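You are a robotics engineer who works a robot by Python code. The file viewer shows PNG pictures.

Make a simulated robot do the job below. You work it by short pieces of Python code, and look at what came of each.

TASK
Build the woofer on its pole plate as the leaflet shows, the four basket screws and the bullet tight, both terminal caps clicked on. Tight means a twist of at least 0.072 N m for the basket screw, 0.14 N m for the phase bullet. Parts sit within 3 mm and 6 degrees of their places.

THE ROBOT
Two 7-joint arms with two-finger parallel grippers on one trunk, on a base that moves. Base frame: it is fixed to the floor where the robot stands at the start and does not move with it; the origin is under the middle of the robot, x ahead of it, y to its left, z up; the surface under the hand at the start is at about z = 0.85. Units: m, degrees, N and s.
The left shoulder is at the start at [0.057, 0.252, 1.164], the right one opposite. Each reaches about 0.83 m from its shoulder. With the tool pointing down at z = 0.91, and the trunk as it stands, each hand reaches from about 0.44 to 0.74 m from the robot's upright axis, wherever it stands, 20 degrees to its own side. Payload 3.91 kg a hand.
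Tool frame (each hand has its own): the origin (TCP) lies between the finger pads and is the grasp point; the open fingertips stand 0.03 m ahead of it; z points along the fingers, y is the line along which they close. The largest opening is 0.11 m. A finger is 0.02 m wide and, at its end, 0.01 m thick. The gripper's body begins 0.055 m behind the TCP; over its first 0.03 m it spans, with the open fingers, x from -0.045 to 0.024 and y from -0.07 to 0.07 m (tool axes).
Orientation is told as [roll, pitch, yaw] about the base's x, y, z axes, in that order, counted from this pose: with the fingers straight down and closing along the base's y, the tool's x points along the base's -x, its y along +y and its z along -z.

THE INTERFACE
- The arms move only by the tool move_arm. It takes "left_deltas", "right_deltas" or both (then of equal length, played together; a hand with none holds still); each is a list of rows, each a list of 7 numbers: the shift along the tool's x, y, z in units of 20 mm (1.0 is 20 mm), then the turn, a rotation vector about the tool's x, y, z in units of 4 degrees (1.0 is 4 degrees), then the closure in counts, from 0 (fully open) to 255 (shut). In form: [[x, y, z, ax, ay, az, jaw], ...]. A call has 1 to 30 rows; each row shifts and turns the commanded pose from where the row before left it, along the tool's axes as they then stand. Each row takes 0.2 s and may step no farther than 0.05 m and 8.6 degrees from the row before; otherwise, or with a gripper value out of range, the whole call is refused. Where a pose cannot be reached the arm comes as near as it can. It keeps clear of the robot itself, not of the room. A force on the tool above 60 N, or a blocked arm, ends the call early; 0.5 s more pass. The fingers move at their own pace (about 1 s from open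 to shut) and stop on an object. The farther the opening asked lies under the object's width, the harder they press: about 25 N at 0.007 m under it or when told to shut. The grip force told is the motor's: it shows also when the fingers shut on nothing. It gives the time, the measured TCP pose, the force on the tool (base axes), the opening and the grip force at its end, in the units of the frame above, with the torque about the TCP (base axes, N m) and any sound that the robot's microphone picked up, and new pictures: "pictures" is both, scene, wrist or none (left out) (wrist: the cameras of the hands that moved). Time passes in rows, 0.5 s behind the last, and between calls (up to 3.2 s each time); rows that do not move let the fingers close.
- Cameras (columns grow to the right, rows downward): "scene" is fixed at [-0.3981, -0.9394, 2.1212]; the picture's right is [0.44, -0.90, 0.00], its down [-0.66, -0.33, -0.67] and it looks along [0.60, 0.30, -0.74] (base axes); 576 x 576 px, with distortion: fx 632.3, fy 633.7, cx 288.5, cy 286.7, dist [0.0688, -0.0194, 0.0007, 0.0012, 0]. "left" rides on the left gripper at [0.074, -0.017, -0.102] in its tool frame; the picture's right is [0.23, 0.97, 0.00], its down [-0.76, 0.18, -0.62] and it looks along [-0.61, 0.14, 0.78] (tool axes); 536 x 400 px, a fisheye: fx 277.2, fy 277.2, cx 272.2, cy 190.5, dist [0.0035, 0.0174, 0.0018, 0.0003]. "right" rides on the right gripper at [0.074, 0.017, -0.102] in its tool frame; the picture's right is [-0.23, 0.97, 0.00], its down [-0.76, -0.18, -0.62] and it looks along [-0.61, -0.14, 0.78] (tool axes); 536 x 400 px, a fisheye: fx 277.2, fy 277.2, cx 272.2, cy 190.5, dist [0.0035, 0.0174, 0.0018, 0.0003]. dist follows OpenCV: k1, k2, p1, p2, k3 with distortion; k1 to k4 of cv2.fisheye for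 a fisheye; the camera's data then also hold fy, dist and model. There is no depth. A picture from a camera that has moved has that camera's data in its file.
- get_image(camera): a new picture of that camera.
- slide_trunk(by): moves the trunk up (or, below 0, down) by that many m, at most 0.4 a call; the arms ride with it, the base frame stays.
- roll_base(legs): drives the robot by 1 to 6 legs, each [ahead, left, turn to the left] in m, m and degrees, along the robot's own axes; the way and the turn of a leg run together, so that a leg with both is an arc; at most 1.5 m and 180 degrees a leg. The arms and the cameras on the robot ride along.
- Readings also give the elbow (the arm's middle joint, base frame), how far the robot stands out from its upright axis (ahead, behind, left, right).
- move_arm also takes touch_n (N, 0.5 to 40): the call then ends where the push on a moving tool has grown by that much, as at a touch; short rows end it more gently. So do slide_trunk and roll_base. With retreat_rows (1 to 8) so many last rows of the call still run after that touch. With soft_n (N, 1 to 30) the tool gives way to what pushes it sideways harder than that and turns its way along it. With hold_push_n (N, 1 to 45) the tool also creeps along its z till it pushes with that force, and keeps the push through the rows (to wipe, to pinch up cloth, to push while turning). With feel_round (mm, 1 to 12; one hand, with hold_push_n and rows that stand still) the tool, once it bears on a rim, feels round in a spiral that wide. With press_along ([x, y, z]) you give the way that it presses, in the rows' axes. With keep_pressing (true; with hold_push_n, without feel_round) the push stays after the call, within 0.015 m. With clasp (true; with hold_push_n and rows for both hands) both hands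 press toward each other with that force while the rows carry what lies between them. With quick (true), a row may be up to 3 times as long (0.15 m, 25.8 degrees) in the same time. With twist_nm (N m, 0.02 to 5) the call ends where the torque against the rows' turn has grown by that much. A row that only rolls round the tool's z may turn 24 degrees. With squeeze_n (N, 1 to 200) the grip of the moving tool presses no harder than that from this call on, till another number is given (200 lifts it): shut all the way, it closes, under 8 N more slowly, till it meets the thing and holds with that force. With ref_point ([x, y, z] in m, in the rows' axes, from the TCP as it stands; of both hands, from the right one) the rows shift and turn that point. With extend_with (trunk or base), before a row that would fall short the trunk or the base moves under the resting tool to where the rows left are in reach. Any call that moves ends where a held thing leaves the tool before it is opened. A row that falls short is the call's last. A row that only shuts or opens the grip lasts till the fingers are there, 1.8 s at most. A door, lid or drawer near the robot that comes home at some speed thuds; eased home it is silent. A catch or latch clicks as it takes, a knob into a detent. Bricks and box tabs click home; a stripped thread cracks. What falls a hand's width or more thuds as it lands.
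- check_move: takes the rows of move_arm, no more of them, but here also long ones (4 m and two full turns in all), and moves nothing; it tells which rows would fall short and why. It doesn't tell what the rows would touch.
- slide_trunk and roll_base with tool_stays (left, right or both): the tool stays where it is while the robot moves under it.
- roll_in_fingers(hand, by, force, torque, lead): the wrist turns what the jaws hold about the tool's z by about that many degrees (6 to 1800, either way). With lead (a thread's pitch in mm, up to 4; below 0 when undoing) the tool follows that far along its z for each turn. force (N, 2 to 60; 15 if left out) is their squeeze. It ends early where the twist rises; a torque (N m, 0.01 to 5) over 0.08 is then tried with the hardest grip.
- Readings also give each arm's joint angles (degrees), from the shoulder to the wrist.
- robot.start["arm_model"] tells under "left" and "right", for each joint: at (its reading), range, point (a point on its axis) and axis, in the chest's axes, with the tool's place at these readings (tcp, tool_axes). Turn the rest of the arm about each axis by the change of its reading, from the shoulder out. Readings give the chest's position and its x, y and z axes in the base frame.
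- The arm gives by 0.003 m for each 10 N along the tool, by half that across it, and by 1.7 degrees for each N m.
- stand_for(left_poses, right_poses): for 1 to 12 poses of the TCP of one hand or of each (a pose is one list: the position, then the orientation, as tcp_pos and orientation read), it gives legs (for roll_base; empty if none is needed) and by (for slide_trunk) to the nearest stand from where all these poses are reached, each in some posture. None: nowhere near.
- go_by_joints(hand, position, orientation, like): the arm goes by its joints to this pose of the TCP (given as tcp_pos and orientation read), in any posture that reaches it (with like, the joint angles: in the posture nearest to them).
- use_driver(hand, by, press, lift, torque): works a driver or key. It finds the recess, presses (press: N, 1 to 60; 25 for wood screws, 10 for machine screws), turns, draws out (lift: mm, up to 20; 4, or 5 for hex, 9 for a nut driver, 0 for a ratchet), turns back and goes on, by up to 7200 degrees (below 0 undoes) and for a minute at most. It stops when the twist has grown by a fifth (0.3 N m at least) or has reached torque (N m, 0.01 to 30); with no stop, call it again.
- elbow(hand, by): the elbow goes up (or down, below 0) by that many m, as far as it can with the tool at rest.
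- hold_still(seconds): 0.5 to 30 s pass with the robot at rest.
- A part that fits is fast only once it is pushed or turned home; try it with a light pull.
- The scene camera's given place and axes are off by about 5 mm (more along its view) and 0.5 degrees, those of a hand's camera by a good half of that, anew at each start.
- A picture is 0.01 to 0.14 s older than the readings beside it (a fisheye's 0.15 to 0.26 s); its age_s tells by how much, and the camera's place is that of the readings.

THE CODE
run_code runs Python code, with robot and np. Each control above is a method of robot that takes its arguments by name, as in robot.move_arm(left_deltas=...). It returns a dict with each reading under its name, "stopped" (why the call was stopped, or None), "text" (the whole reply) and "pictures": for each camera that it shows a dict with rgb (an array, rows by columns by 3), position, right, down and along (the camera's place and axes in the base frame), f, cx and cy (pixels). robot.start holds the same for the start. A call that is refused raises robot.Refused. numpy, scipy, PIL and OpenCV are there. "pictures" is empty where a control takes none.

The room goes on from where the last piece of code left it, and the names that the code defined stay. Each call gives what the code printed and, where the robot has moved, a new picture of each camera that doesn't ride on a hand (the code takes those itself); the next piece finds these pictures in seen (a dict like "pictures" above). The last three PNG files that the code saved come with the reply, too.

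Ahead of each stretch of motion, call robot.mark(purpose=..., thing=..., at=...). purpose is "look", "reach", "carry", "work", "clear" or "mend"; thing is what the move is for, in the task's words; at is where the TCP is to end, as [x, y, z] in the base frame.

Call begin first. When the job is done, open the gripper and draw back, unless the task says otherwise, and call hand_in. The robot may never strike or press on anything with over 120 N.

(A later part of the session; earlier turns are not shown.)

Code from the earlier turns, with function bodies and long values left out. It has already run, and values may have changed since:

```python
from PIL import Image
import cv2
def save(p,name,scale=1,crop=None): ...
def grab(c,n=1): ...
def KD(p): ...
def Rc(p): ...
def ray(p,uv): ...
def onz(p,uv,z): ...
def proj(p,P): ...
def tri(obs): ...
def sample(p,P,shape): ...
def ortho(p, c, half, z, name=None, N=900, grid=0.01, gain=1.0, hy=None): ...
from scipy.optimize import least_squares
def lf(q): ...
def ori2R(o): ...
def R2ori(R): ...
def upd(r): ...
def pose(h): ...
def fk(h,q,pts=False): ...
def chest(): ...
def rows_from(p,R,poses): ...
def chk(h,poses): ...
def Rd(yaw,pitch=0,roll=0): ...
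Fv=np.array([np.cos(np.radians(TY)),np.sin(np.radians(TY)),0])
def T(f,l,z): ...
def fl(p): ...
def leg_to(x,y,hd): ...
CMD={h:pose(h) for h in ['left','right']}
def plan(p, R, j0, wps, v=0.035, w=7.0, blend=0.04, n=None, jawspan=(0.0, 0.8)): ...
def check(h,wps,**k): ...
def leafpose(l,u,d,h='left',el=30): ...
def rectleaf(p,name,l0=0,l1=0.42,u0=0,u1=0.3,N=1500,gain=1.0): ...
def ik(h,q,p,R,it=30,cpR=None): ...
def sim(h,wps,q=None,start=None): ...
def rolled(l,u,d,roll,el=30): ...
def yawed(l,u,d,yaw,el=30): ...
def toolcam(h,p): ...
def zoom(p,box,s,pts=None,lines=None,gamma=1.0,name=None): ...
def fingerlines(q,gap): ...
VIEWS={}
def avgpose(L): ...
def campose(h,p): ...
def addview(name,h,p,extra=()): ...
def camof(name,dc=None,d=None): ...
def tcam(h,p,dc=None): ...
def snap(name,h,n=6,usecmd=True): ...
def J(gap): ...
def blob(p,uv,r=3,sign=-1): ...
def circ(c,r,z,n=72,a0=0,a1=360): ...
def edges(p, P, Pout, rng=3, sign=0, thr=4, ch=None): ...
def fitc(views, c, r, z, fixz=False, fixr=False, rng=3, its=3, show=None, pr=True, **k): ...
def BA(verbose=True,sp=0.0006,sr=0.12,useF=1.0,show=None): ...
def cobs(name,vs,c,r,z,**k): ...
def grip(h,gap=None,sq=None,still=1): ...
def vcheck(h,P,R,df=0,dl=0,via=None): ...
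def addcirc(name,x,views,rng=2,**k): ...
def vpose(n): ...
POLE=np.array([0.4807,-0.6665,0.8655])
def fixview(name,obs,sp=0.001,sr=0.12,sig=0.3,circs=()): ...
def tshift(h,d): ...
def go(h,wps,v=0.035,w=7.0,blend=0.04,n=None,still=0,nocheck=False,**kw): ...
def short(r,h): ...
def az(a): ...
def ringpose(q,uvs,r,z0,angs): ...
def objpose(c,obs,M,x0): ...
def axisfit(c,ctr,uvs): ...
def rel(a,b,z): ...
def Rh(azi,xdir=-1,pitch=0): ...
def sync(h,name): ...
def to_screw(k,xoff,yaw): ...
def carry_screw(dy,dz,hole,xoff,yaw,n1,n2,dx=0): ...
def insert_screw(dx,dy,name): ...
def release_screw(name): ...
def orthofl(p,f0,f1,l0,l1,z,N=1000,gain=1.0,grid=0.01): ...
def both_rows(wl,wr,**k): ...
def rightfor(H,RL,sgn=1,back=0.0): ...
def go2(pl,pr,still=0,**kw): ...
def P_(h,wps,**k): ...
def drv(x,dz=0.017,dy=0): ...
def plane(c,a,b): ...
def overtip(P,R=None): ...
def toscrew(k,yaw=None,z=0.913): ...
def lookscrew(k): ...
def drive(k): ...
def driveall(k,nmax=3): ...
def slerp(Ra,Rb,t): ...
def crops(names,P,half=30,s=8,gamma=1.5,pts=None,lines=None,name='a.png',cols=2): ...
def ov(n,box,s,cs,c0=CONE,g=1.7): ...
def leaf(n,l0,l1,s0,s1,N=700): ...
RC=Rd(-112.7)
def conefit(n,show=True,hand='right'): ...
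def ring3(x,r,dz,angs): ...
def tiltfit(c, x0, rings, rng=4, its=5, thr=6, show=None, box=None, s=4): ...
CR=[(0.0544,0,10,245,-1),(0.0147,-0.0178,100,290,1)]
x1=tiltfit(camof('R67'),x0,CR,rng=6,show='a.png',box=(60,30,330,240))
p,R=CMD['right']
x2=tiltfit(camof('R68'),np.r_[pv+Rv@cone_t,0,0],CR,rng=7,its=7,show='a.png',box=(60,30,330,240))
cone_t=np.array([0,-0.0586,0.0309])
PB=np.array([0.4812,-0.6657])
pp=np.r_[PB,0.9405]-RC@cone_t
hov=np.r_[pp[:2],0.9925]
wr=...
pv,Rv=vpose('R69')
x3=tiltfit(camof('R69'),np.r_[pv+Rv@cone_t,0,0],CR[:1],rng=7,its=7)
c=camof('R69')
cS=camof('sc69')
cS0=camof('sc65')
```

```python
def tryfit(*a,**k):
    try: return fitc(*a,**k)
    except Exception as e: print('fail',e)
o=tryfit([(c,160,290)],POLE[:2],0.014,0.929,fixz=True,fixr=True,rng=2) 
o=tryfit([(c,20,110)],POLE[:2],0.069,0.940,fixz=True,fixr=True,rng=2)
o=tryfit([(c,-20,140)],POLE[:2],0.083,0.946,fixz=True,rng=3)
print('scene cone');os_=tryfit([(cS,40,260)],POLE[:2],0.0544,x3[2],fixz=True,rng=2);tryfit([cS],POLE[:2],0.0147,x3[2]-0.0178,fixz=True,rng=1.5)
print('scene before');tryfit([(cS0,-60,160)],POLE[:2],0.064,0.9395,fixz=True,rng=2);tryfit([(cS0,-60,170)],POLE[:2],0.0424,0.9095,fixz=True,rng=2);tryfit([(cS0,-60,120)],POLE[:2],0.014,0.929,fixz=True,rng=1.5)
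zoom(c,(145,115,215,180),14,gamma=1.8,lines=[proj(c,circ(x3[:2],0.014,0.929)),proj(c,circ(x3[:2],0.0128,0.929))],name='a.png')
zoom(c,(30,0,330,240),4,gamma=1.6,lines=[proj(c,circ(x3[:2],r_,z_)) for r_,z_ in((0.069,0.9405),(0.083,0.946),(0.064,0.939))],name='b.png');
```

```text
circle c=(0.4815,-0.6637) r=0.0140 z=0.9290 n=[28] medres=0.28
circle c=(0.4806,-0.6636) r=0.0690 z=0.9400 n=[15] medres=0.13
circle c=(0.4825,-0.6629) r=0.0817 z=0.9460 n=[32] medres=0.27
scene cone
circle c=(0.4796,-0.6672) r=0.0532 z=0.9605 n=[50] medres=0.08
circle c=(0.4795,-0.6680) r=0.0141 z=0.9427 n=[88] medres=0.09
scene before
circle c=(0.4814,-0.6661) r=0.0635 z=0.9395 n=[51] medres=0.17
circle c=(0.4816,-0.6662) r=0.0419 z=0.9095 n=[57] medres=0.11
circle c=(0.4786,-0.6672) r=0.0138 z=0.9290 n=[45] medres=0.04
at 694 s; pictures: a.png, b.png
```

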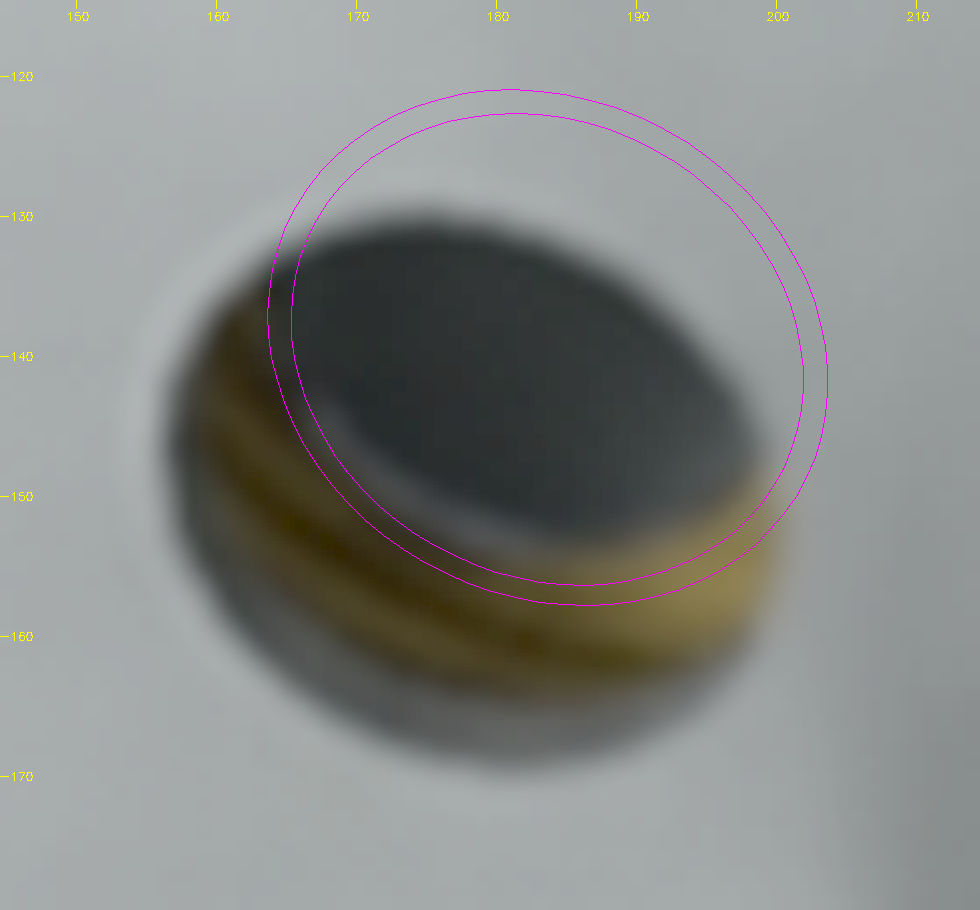

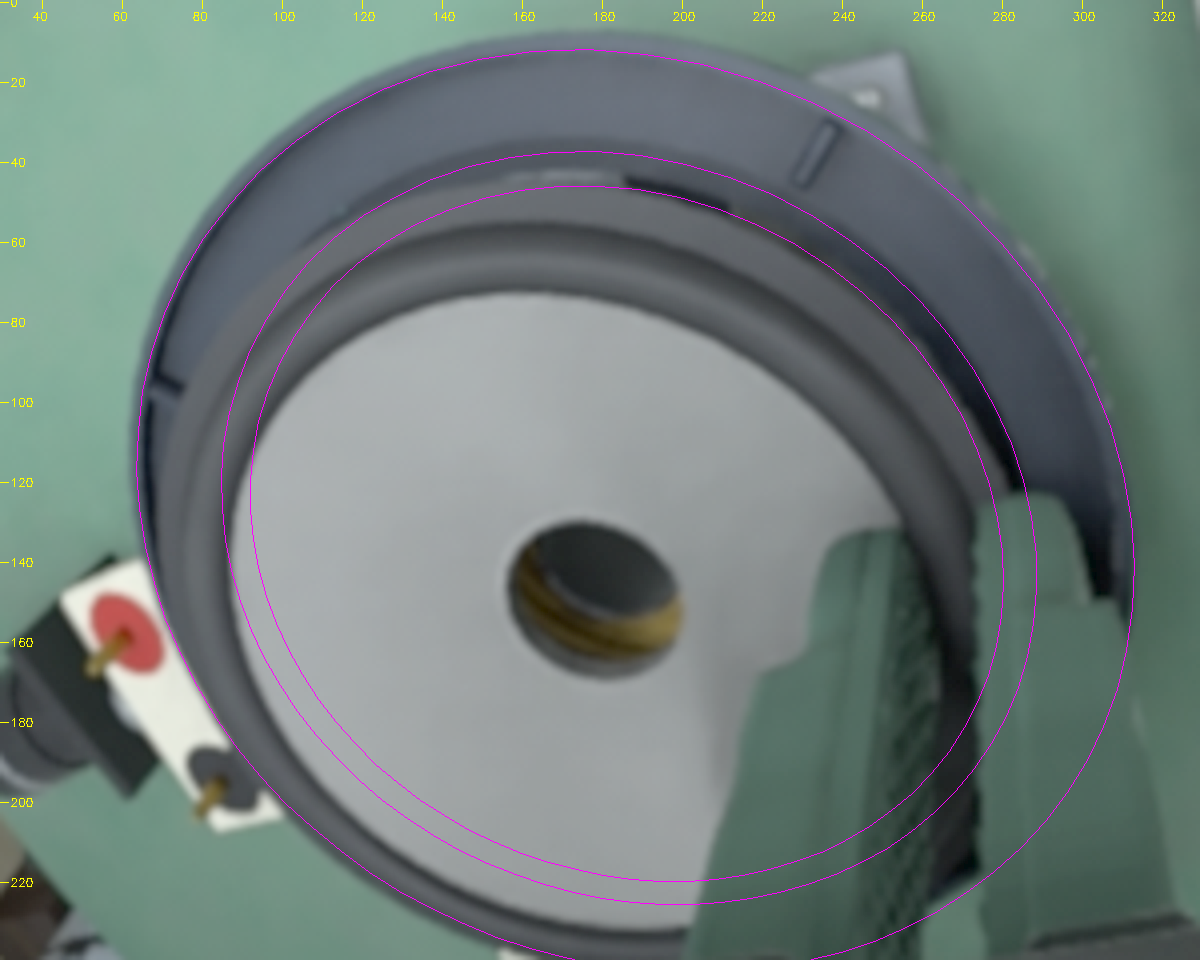

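```python
p,R=CMD['right']
p2=p+[0.0009,0.0022,-0.005]
r=go('right',[(p2,R)],n=2,still=2)
snap('R70','right');snap('sc70','scene');pv,Rv=vpose('R70');c=camof('R70');cS=camof('sc70')
x3=tiltfit(c,np.r_[pv+Rv@cone_t,0,0],CR[:1],rng=4);print(Rv.T@(x3[:3]-pv))
o=tryfit([(c,160,290)],x3[:2],0.014,0.929,fixz=True,fixr=True,rng=2) 
o=tryfit([(c,10,120)],x3[:2],0.069,0.940,fixz=True,fixr=True,rng=2)
print('scene cone');os_=tryfit([(cS,40,260)],POLE[:2],0.0544,x3[2],fixz=True,rng=2);tryfit([cS],POLE[:2],0.0147,x3[2]-0.0178,fixz=True,rng=1.5)
zoom(c,(145,115,215,180),14,gamma=1.8,lines=[proj(c,circ(x3[:2],0.014,0.929)),proj(c,circ(x3[:2],0.0128,0.929))],name='a.png')
zoom(c,(30,0,330,240),4,gamma=1.6,lines=[proj(c,circ(x3[:2],r_,z_)) for r_,z_ in((0.069,0.9405),(0.083,0.946))],name='b.png');
```

```text
t=694.9 right pos=[0.5357, -0.6866, 0.9861] ori=[-0.2, -0.1, -112.5] F=[-0.8, 0.1, 0.2] T=[-0.02, -0.04, -0.02] gap=0.0088 grip=15.2 q=[115.5, -0.6, -88.6, 47.8, -90.1, 91.9, -41.9] ['right_mean force: [-0.22, 0.04, 0.08]'] 
   err mm [-0.5 -0.5 -1.4] deg [-0.02  0.22  0.2 ]
c [ 0.4815 -0.6641  0.9556] tilt deg [0.07 0.03] n [79] medres 0.10
[-0.     -0.0589  0.0311]
circle c=(0.4812,-0.6658) r=0.0140 z=0.9290 n=[11] medres=0.15
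circle c=(0.4803,-0.6647) r=0.0690 z=0.9400 n=[18] medres=0.10
scene cone
circle c=(0.4810,-0.6648) r=0.0534 z=0.9556 n=[49] medres=0.07
circle c=(0.4808,-0.6654) r=0.0142 z=0.9378 n=[88] medres=0.05
at 695 s; pictures: scene, a.png, b.png
```

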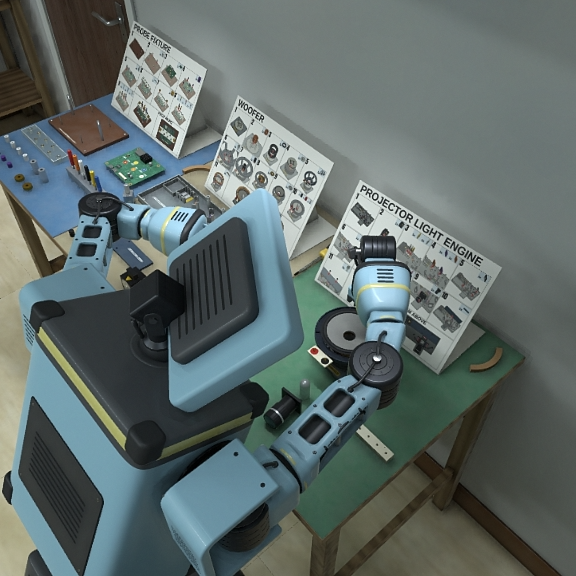

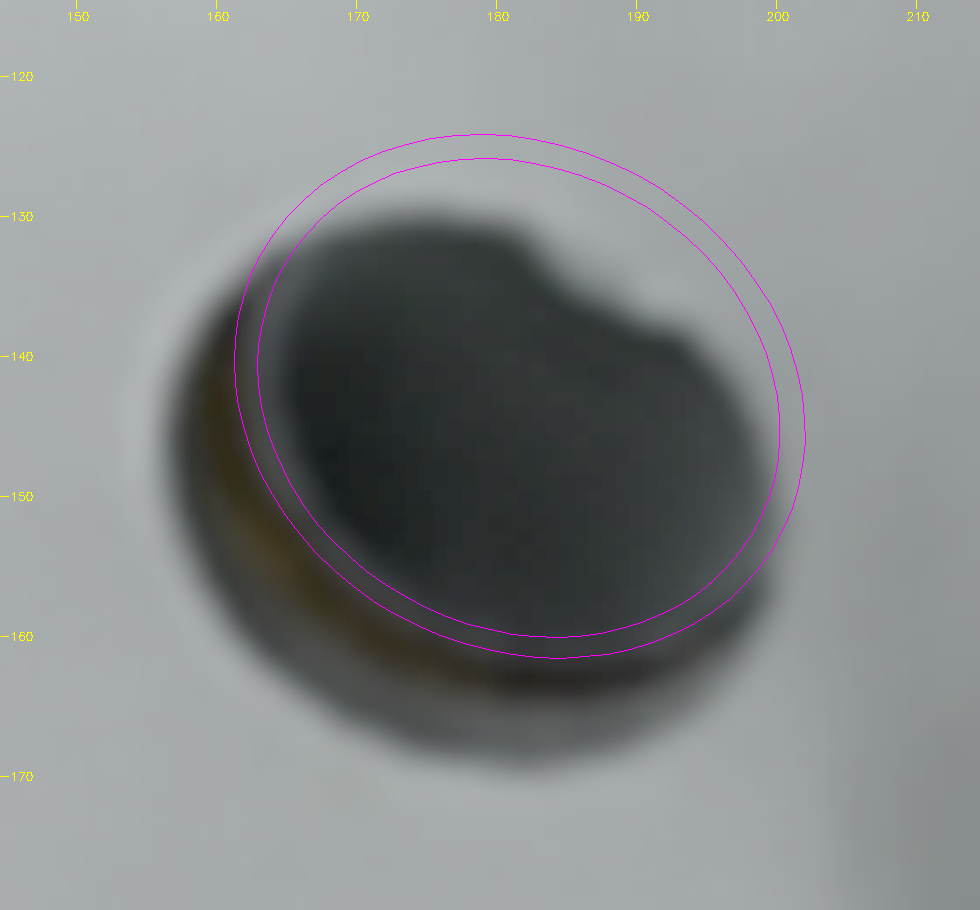

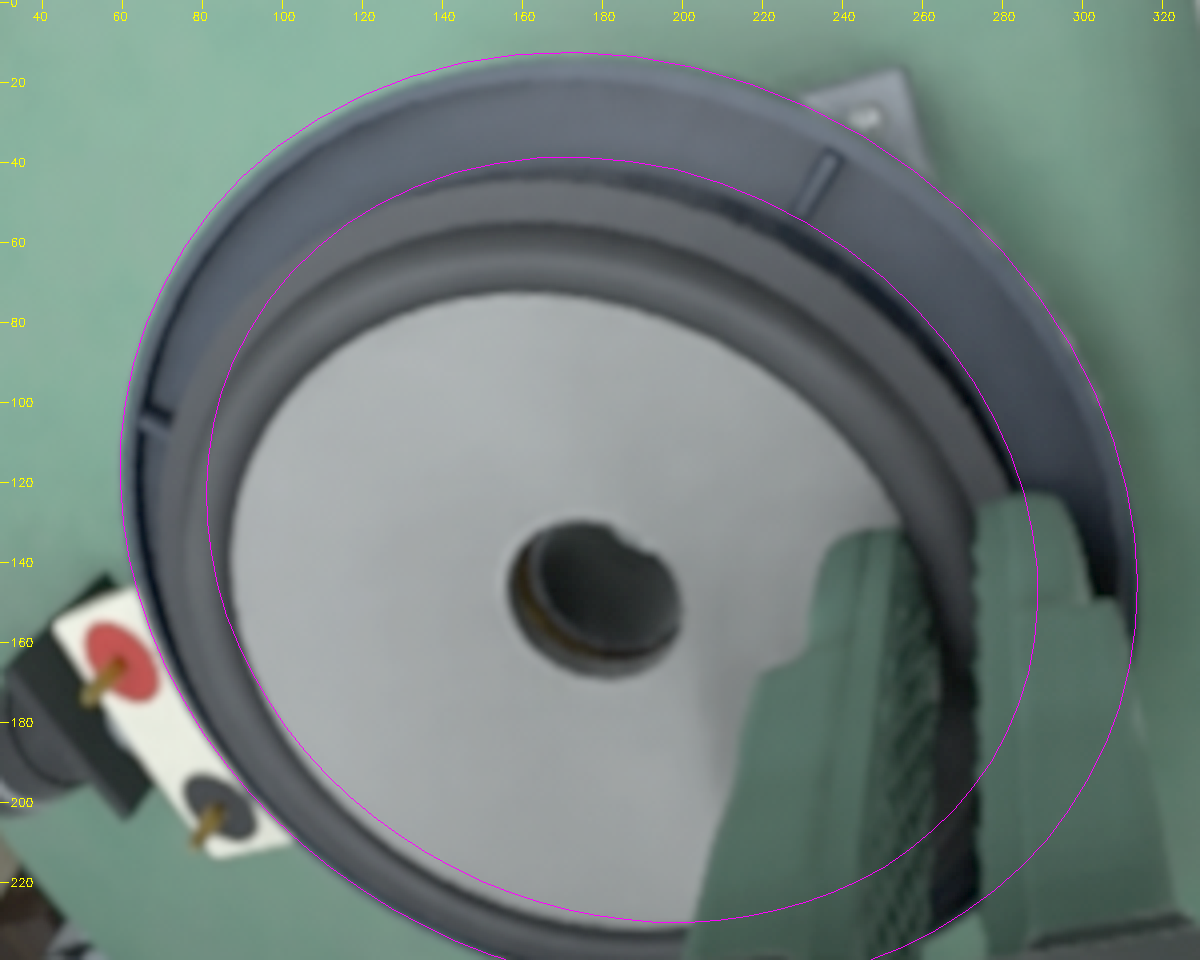

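```python
p,R=CMD['right']
p3=p+[0.0001,-0.0007,0]
r=go('right',[(p3-[0,0,0.001],R),(np.r_[p3[:2],0.968],R)],v=0.003,touch_n=2.0,blend=0.001)
if r['stopped']: CMD['right']=(np.r_[p3[:2],CMD['right'][0][2]],R)
snap('R71','right');snap('sc71','scene');pv,Rv=vpose('R71');c=camof('R71');cS=camof('sc71')
x3=tiltfit(c,np.r_[pv+Rv@cone_t,0,0],CR[:1],rng=5);print(Rv.T@(x3[:3]-pv))
zoom(c,(30,0,330,240),4,gamma=1.6,name='a.png')
zoom(cS,(305,295,390,375),12,gamma=1.4,name='b.png');
```

```text
t=696.8 right pos=[0.5366, -0.6875, 0.9741] ori=[-0.2, -0.1, -112.5] F=[-0.1, 1.6, -0.1] T=[-0.03, 0.0, 0.0] gap=0.0088 grip=15.5 q=[114.5, -0.4, -89.1, 48.0, -90.5, 90.9, -41.9] ["stopped in row 7 (right hand): the force on the tool changed by as much as was asked; the commanded pose now lies on the row's line, as far along as the tool got"] 
   err mm [ 0.3 -0.7  6.1] deg [-0.02  0.22  0.2 ]
c [ 0.4821 -0.6655  0.9437] tilt deg [0.12 0.43] n [79] medres 0.10
[-0.0001 -0.0587  0.0306]
at 697 s; pictures: scene, a.png, b.png
```

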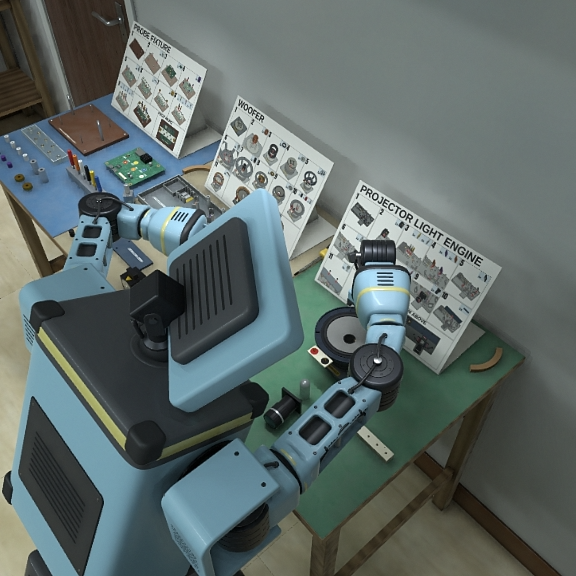

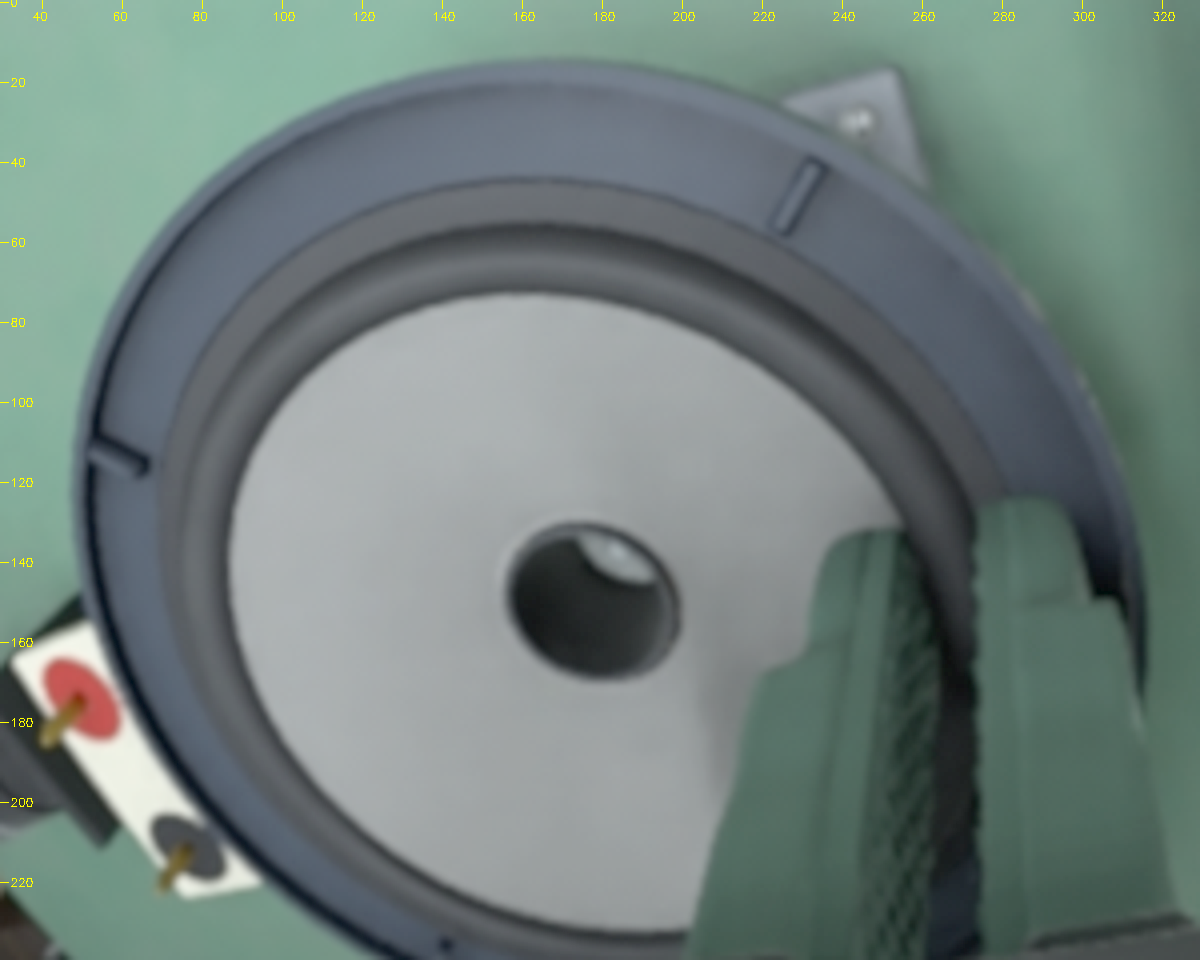

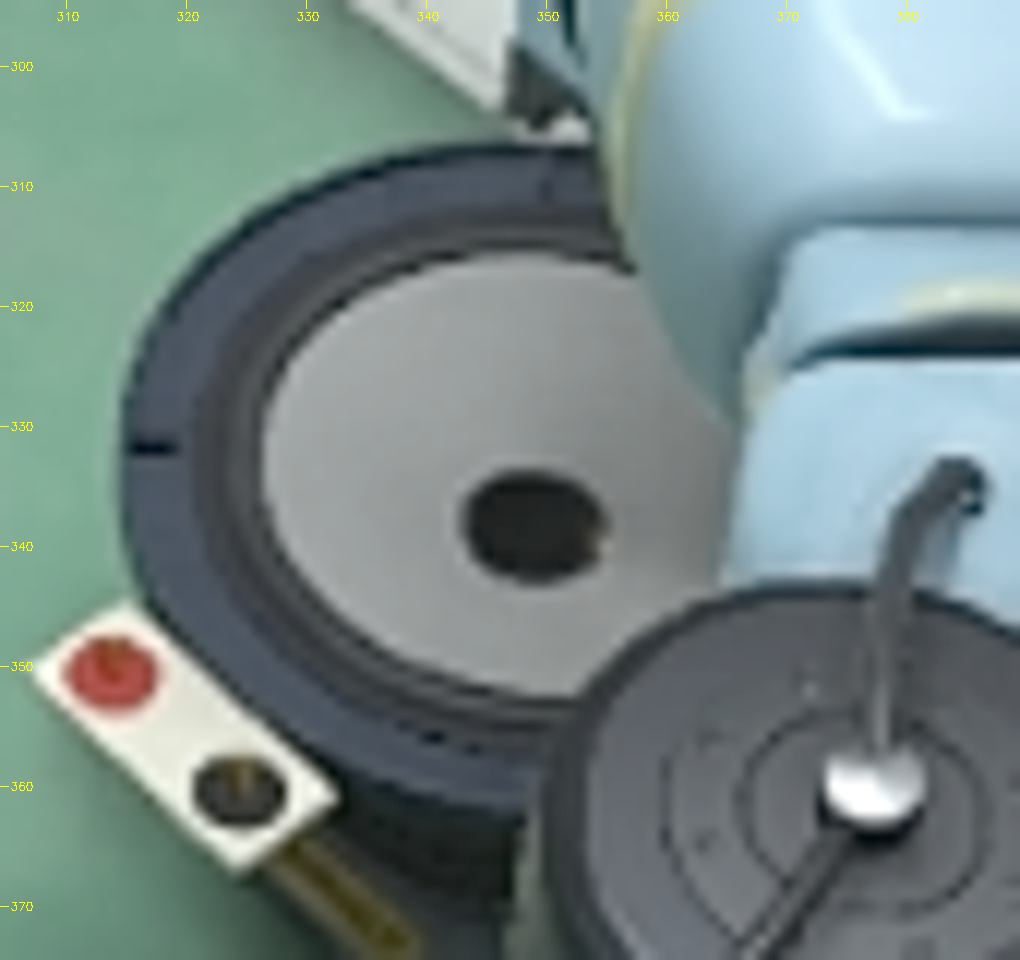

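```python
p,R=CMD['right']
r=go('right',[(p-[0,0,0.0015],R)],n=1,still=1)
robot.mark(purpose='clear',thing='cone',at=[float(x) for x in p+[0,0,0.04]])
r=grip('right',gap=0.015,still=2)
snap('R72','right');pv,Rv=vpose('R72');c=camof('R72')
x3=tiltfit(c,x3,CR[:1],rng=5);print(Rv.T@(x3[:3]-pv))
zoom(c,(30,0,330,240),4,gamma=1.6,name='a.png')
BU=np.array([0.33,-0.62,0.875])
for n in VIEWS:
    c=camof(n);uv=proj(c,[BU])[0];d=np.linalg.norm(BU-c['position'])
    if n[0]in'LR' and 10<uv[0]<526 and 10<uv[1]<225 and d<0.3: print(n,np.round(uv),round(d,3),end='; ')
```

```text
t=697.3 right pos=[0.5365, -0.6875, 0.9741] ori=[-0.1, 0.0, -112.5] F=[-0.7, 0.0, 2.3] T=[-0.05, -0.03, -0.01] gap=0.0087 grip=15.6 q=[114.5, -0.4, -89.1, 48.0, -90.6, 90.8, -41.9]  
   err mm [ 0.2 -0.7  1.5] deg [0.04 0.09 0.2 ]
t=698.3 right pos=[0.5365, -0.6872, 0.9737] ori=[-0.2, -0.1, -112.7] F=[-1.5, -1.7, 3.4] T=[-0.06, 0.02, -0.01] gap=0.0148 grip=0.1 q=[114.5, -0.5, -89.1, 47.9, -90.6, 90.8, -41.9] ['right_mean force: [-1.17, 0.05, 2.99]'] 
c [ 0.4821 -0.6655  0.9423] tilt deg [-0.11 -0.1 ] n [78] medres 0.10
[-0.0003 -0.0586  0.0312]
R9 [498.  40.] 0.195; L23 [467.  52.] 0.238; L24 [480.  53.] 0.222; L25 [483.  55.] 0.22; L26 [484.  57.] 0.219; L27 [485.  56.] 0.219; L28 [483.  56.] 0.217; L29 [443.  40.] 0.265; R10 [526.  41.] 0.175; R12 [503.  33.] 0.189; R23 [107. 194.] 0.263; R24 [100. 205.] 0.255; R25 [116. 181.] 0.278; R28 [ 86. 162.] 0.251; R29 [ 76. 172.] 0.241; R30 [ 96. 150.] 0.265; L56 [10. 34.] 0.252;
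at 698 s; pictures: scene, a.png
```

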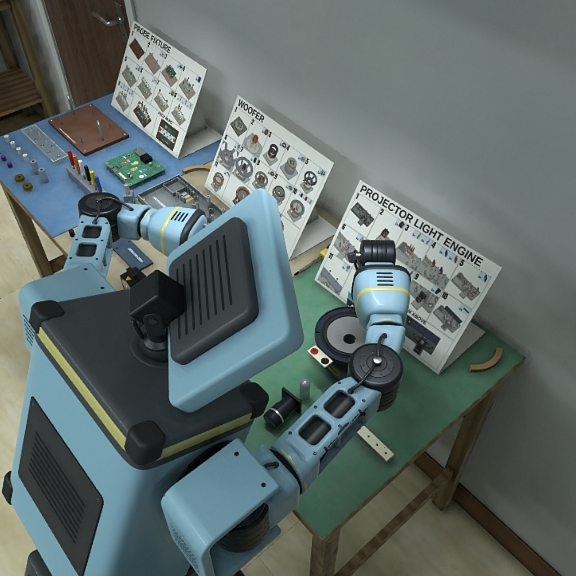

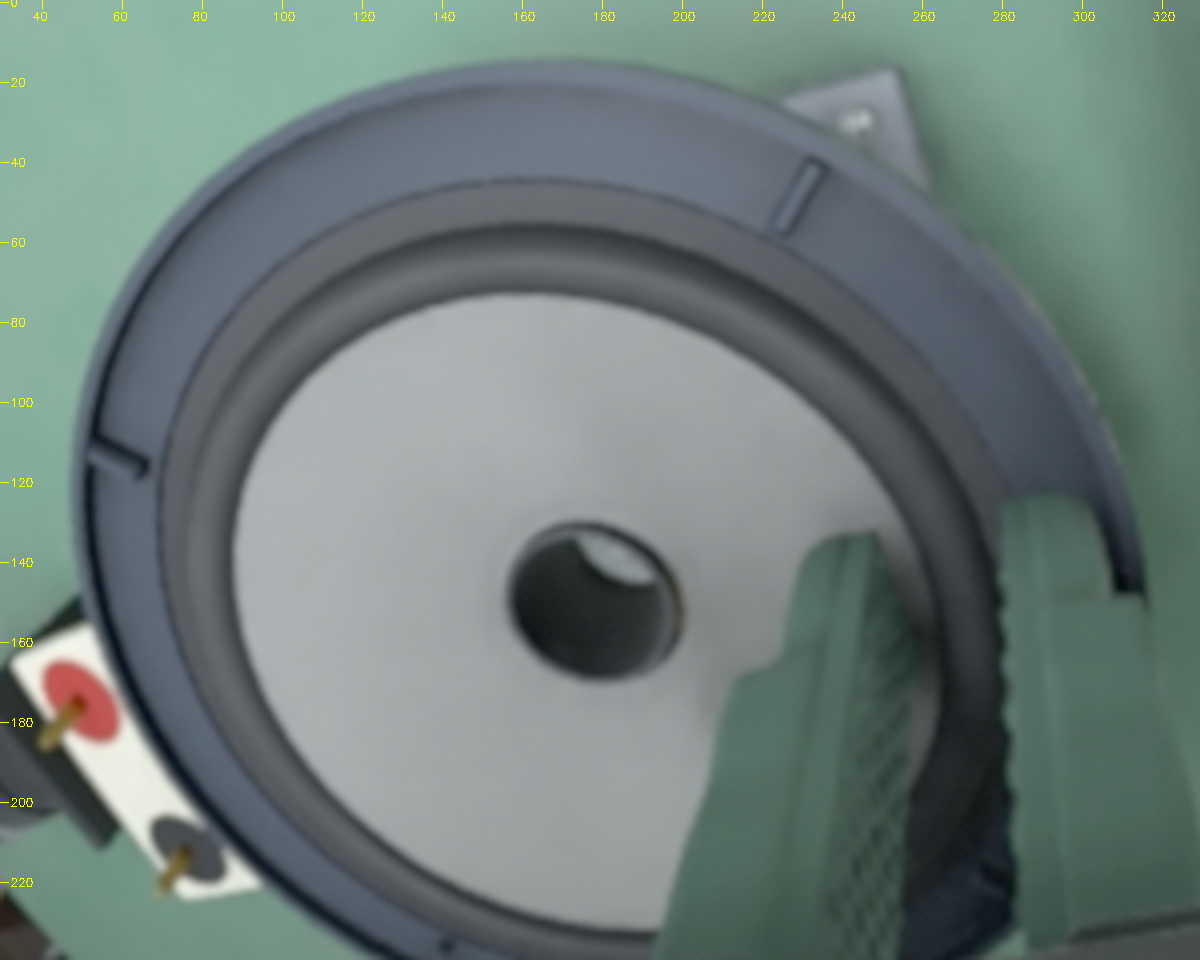

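```python
crops(['R9','L27','R29','R12'],BU,half=48,s=6,gamma=1.4)
Image.fromarray(np.hstack([orthofl(camof('R53'),0.42,0.66,-0.56,-0.32,0.8495,700,1.3),orthofl(camof('sc0'),0.42,0.66,-0.56,-0.32,0.8495,700,1.3)])).save('b.png')
```

```text
at 698 s; pictures: a.png, b.png
```

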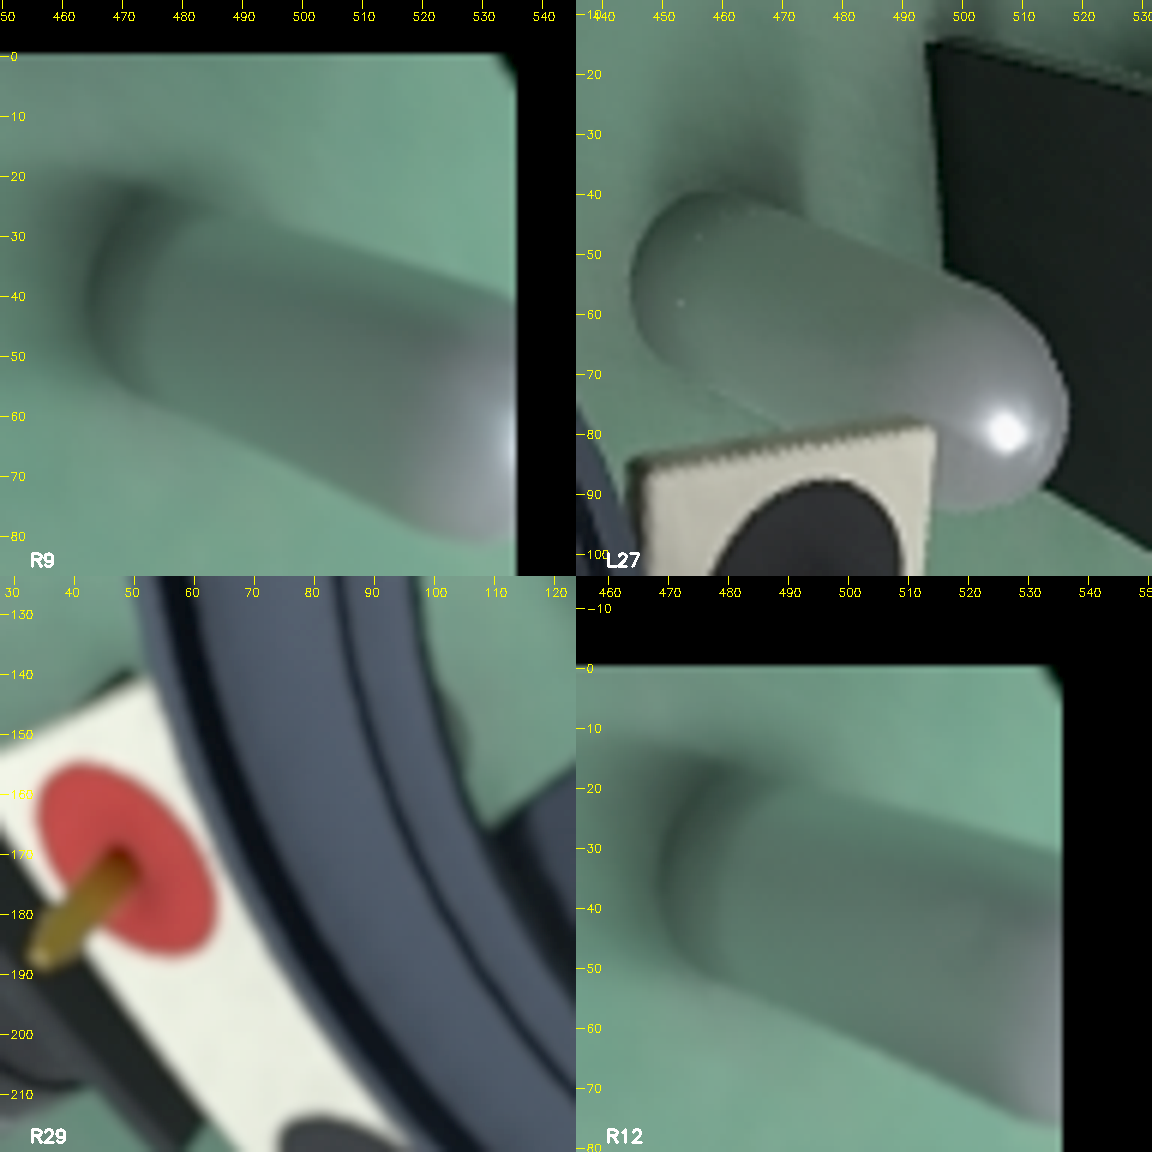

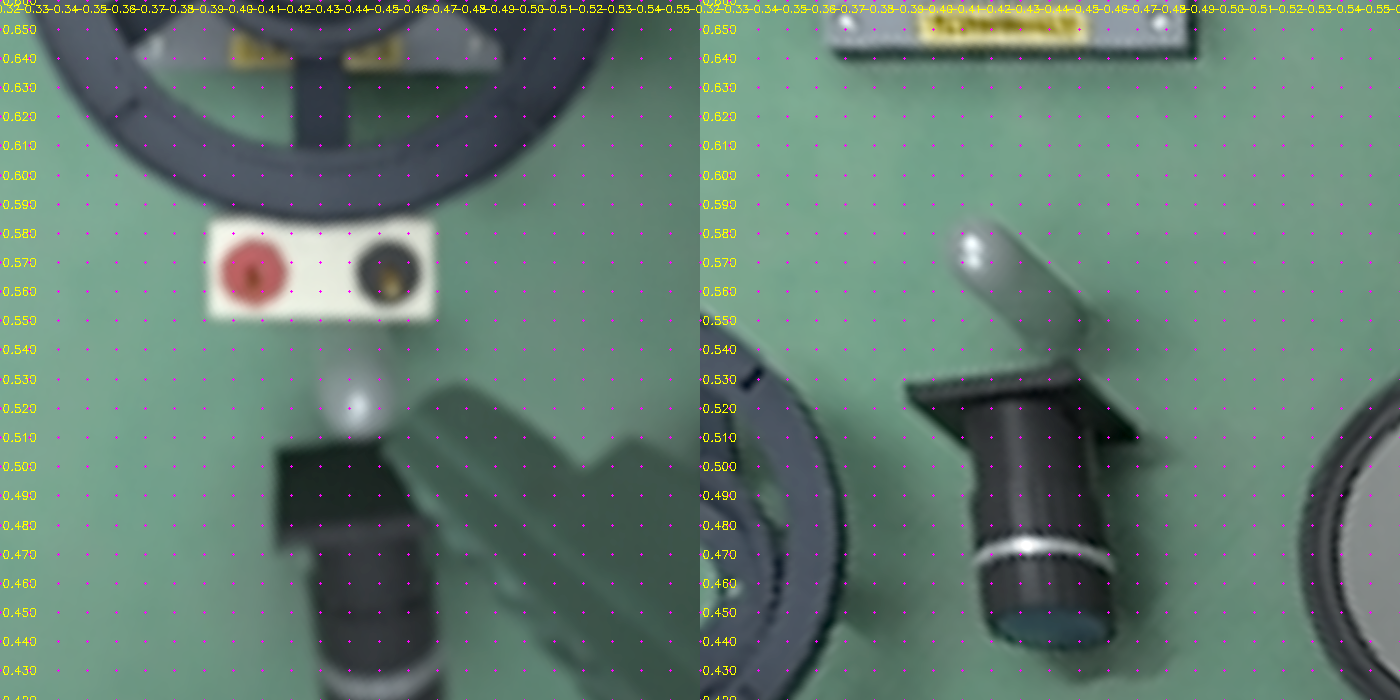

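```python
cA,cB,cC=camof('R9'),camof('L27'),camof('sc0')
# silhouette tangents
sil=[(cA,(490,26.5),(535,40.5)),(cA,(478,59),(517,76)),(cB,(472,43),(495,52)),(cB,(452,69),(468,78))]
def fr(x):
    out=[]
    for c,a,b in sil:
        for uv in(a,b):
            d=ray(c,uv)[0];o=np.array(c['position']);n=np.array([-d[1],d[0]])/np.hypot(d[0],d[1])
            out.append(abs(n@(x[:2]-o[:2]))-x[2])
    return out
o=least_squares(fr,np.r_[T(0.546,-0.443,0)[:2],0.011],x_scale=0.001);print(o.x,np.round(o.fun,4),fl(np.r_[o.x[:2],0]))
BUL=o.x[:2];rb=o.x[2]
prof=[(rb,0.8495),(rb,0.875),(rb,0.89),(rb*0.85,0.897),(rb*0.5,0.903),(0.0005,0.906)]
crops(['R9','L27','sc0','L29'],np.r_[BUL,0.88],half=48,s=6,gamma=1.4,lines=[circ(BUL,r_,z_) for r_,z_ in prof])
```

```text
[ 0.3377 -0.618   0.012 ] [-0.0002 -0.0004  0.0001 -0.0008  0.0005  0.0002  0.0002  0.0004] [ 0.55   -0.4398]
at 698 s; pictures: a.png
```

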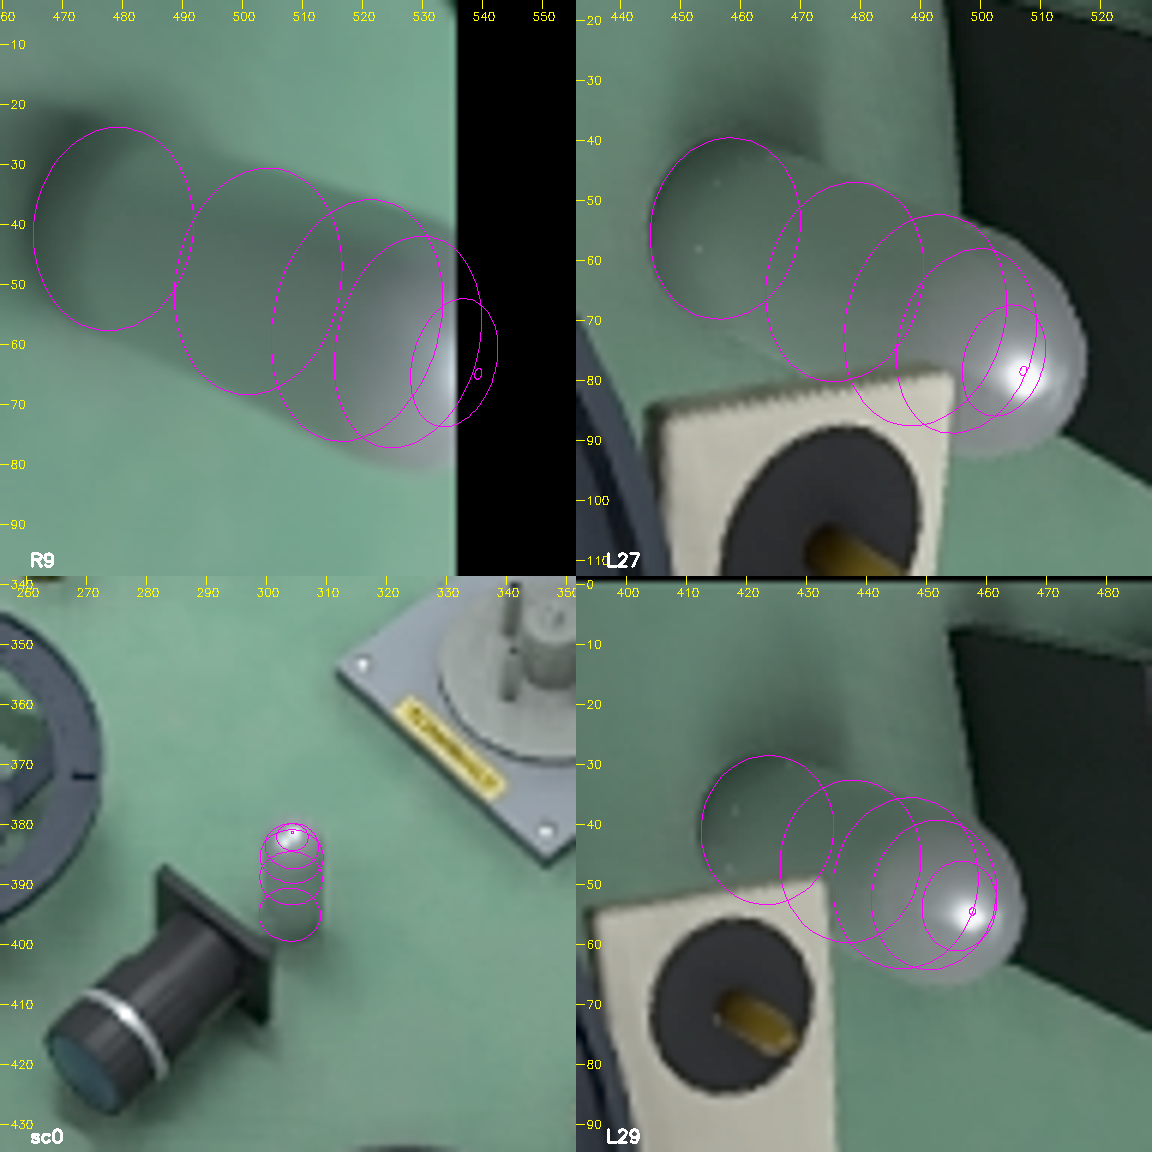

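```python
p,R=CMD['right'];RB=Rd(-23)
pb=np.r_[BUL,0.8855+0.031]
wr=[(p+[0,0,0.04],R),(np.r_[BUL+0.04*Fv[:2],1.015],Rd(-35),J(0.04)),(np.r_[BUL,0.985],RB),(pb+[0,0,0.032],RB)]
check('right',wr+[(pb,RB)]);sim('right',wr+[(pb,RB)])
robot.mark(purpose='reach',thing='phase bullet',at=[float(x) for x in pb])
r=go('right',wr,blend=0.025,still=2)
snap('R73','right');snap('sc73','scene');c=camof('R73');pv,Rv=vpose('R73')
prof=[(rb,0.8495),(rb,0.896),(0.0005,0.911)]
zoom(c,(190,60,350,230),6,gamma=1.3,lines=[proj(c,circ(BUL,r_,z_)) for r_,z_ in prof],name='a.png')
save(c,'b.png',2)
```

```text
right 18 every row is in reach
   [118.  -1. -88.  47. -89.  94. -42.] 0.0001
   [117.  18. -85. 101. -87.  95. -84.] 0.0
   [114.  19. -87. 110. -89.  93. -89.] 0.0001
   [111.  19. -90. 110. -94.  90. -89.] 0.0001
   [108.  19. -93. 109. -97.  88. -89.] 0.0
t=702.2 right pos=[0.336, -0.618, 0.9492] ori=[0.3, 0.2, -23.0] F=[-0.2, 0.1, 0.1] T=[0.0, 0.0, 0.02] gap=0.0399 grip=0.0 q=[110.1, 19.1, -89.0, 110.0, -93.8, 90.8, -89.3] ['right_mean force: [-0.33, -0.23, 0.12]'] 
   err mm [-1.7  0.   0.7] deg [ 0.35  0.07 -0.  ]
at 702 s; pictures: scene, a.png, b.png
```

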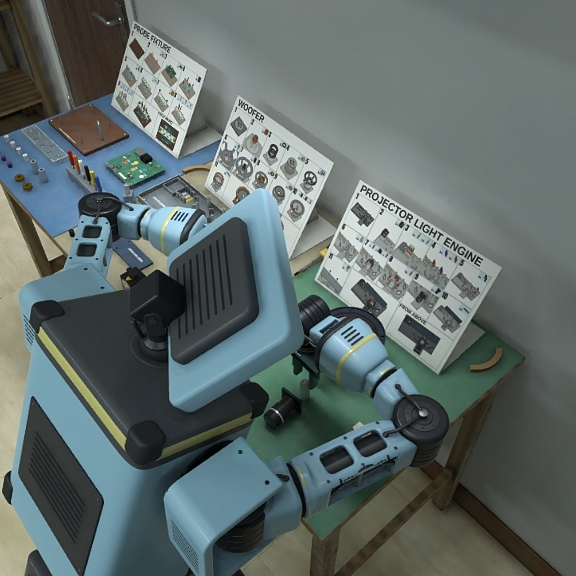

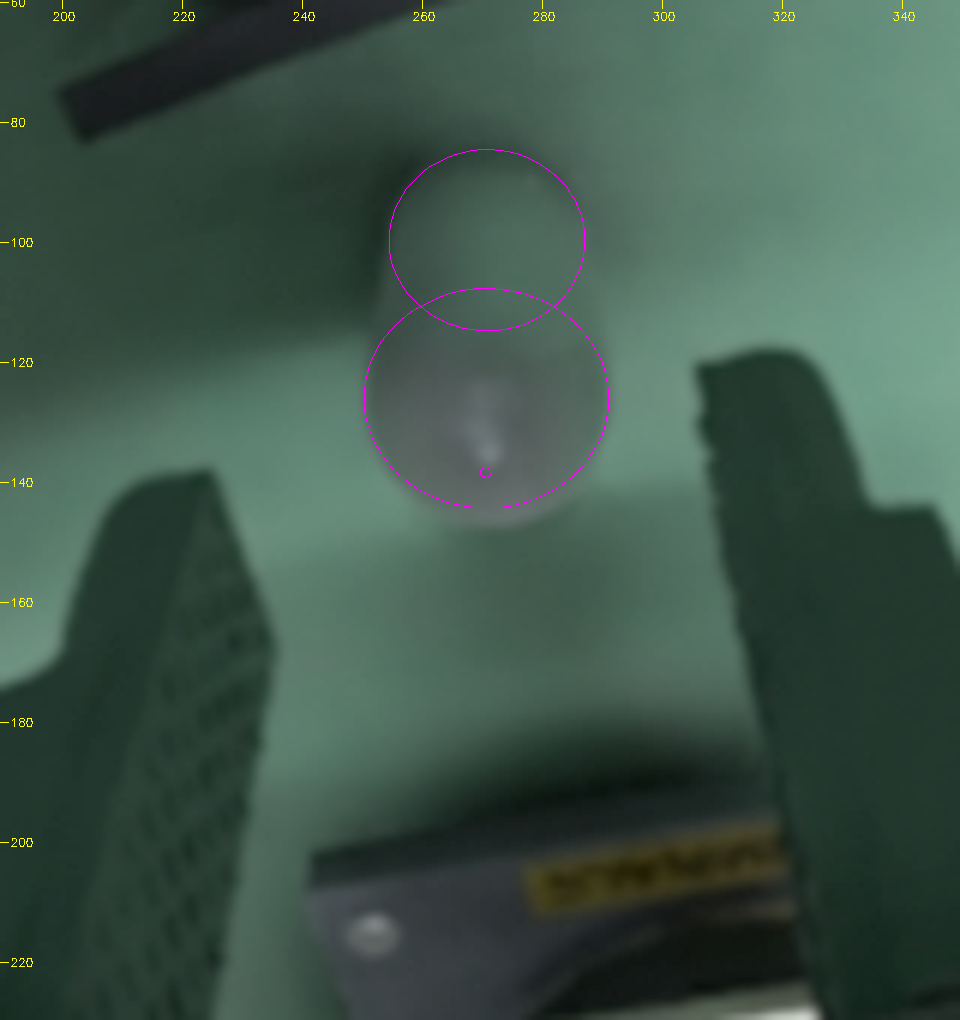

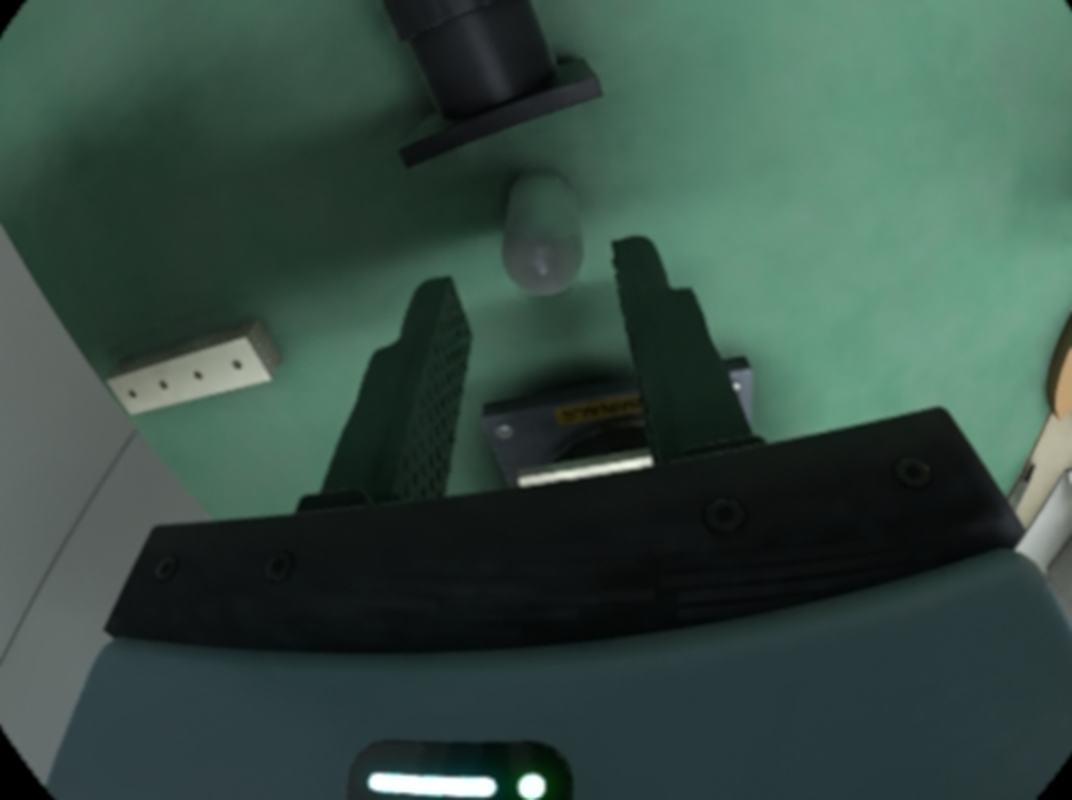

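```python
print(pv,Rv.T@(np.r_[BUL,0.89]-pv),Rv.T@(np.r_[BUL,0.8495]-pv))
off=Rv.T@(np.r_[BUL,0.89]-pv)
pb2=tshift('right',[off[0],off[1]+0.0003,0])[0];pb2[2]=0.9168
r=go('right',[(pb2+[0,0,0.02],RB),(pb2,RB)],v=0.012,still=2)
snap('R74','right');c=camof('R74');pv,Rv=vpose('R74');print(pv)
axp=lambda z:(pv+Rv[:,2]*(pv[2]-z))[:2]
prof=[(rb,0.8495),(rb,0.896),(0.0005,0.911)]
a=zoom(c,(220,80,320,210),8,gamma=1.3,lines=[proj(c,circ(axp(z_),r_,z_)) for r_,z_ in prof])
g=c['rgb'][80:210,220:320].astype(float);e=g[...,0]-0.75*g[...,1];e=np.clip((e-e.min())/(np.percentile(e,99)-e.min())*255,0,255).astype(np.uint8)
b=cv2.cvtColor(cv2.resize(e,(800,1040),interpolation=cv2.INTER_CUBIC),cv2.COLOR_GRAY2RGB)
Image.fromarray(np.hstack([a,b])).save('a.png')
```

```text
[ 0.3369 -0.6185  0.9492] [-0.0006  0.0007  0.0592] [-0.0007  0.0006  0.0997]
t=703.7 right pos=[0.3382, -0.6186, 0.9173] ori=[0.4, 0.3, -23.0] F=[0.2, -0.1, 0.2] T=[-0.02, -0.02, 0.02] gap=0.0399 grip=0.1 q=[108.0, 18.8, -92.3, 108.9, -97.0, 87.6, -89.7] ['right_mean force: [0.13, -0.12, -0.14]'] 
   err mm [-0.5 -1.2  0.5] deg [ 0.49  0.12 -0.  ]
[ 0.3387 -0.6183  0.9174]
at 704 s; pictures: scene, a.png
```

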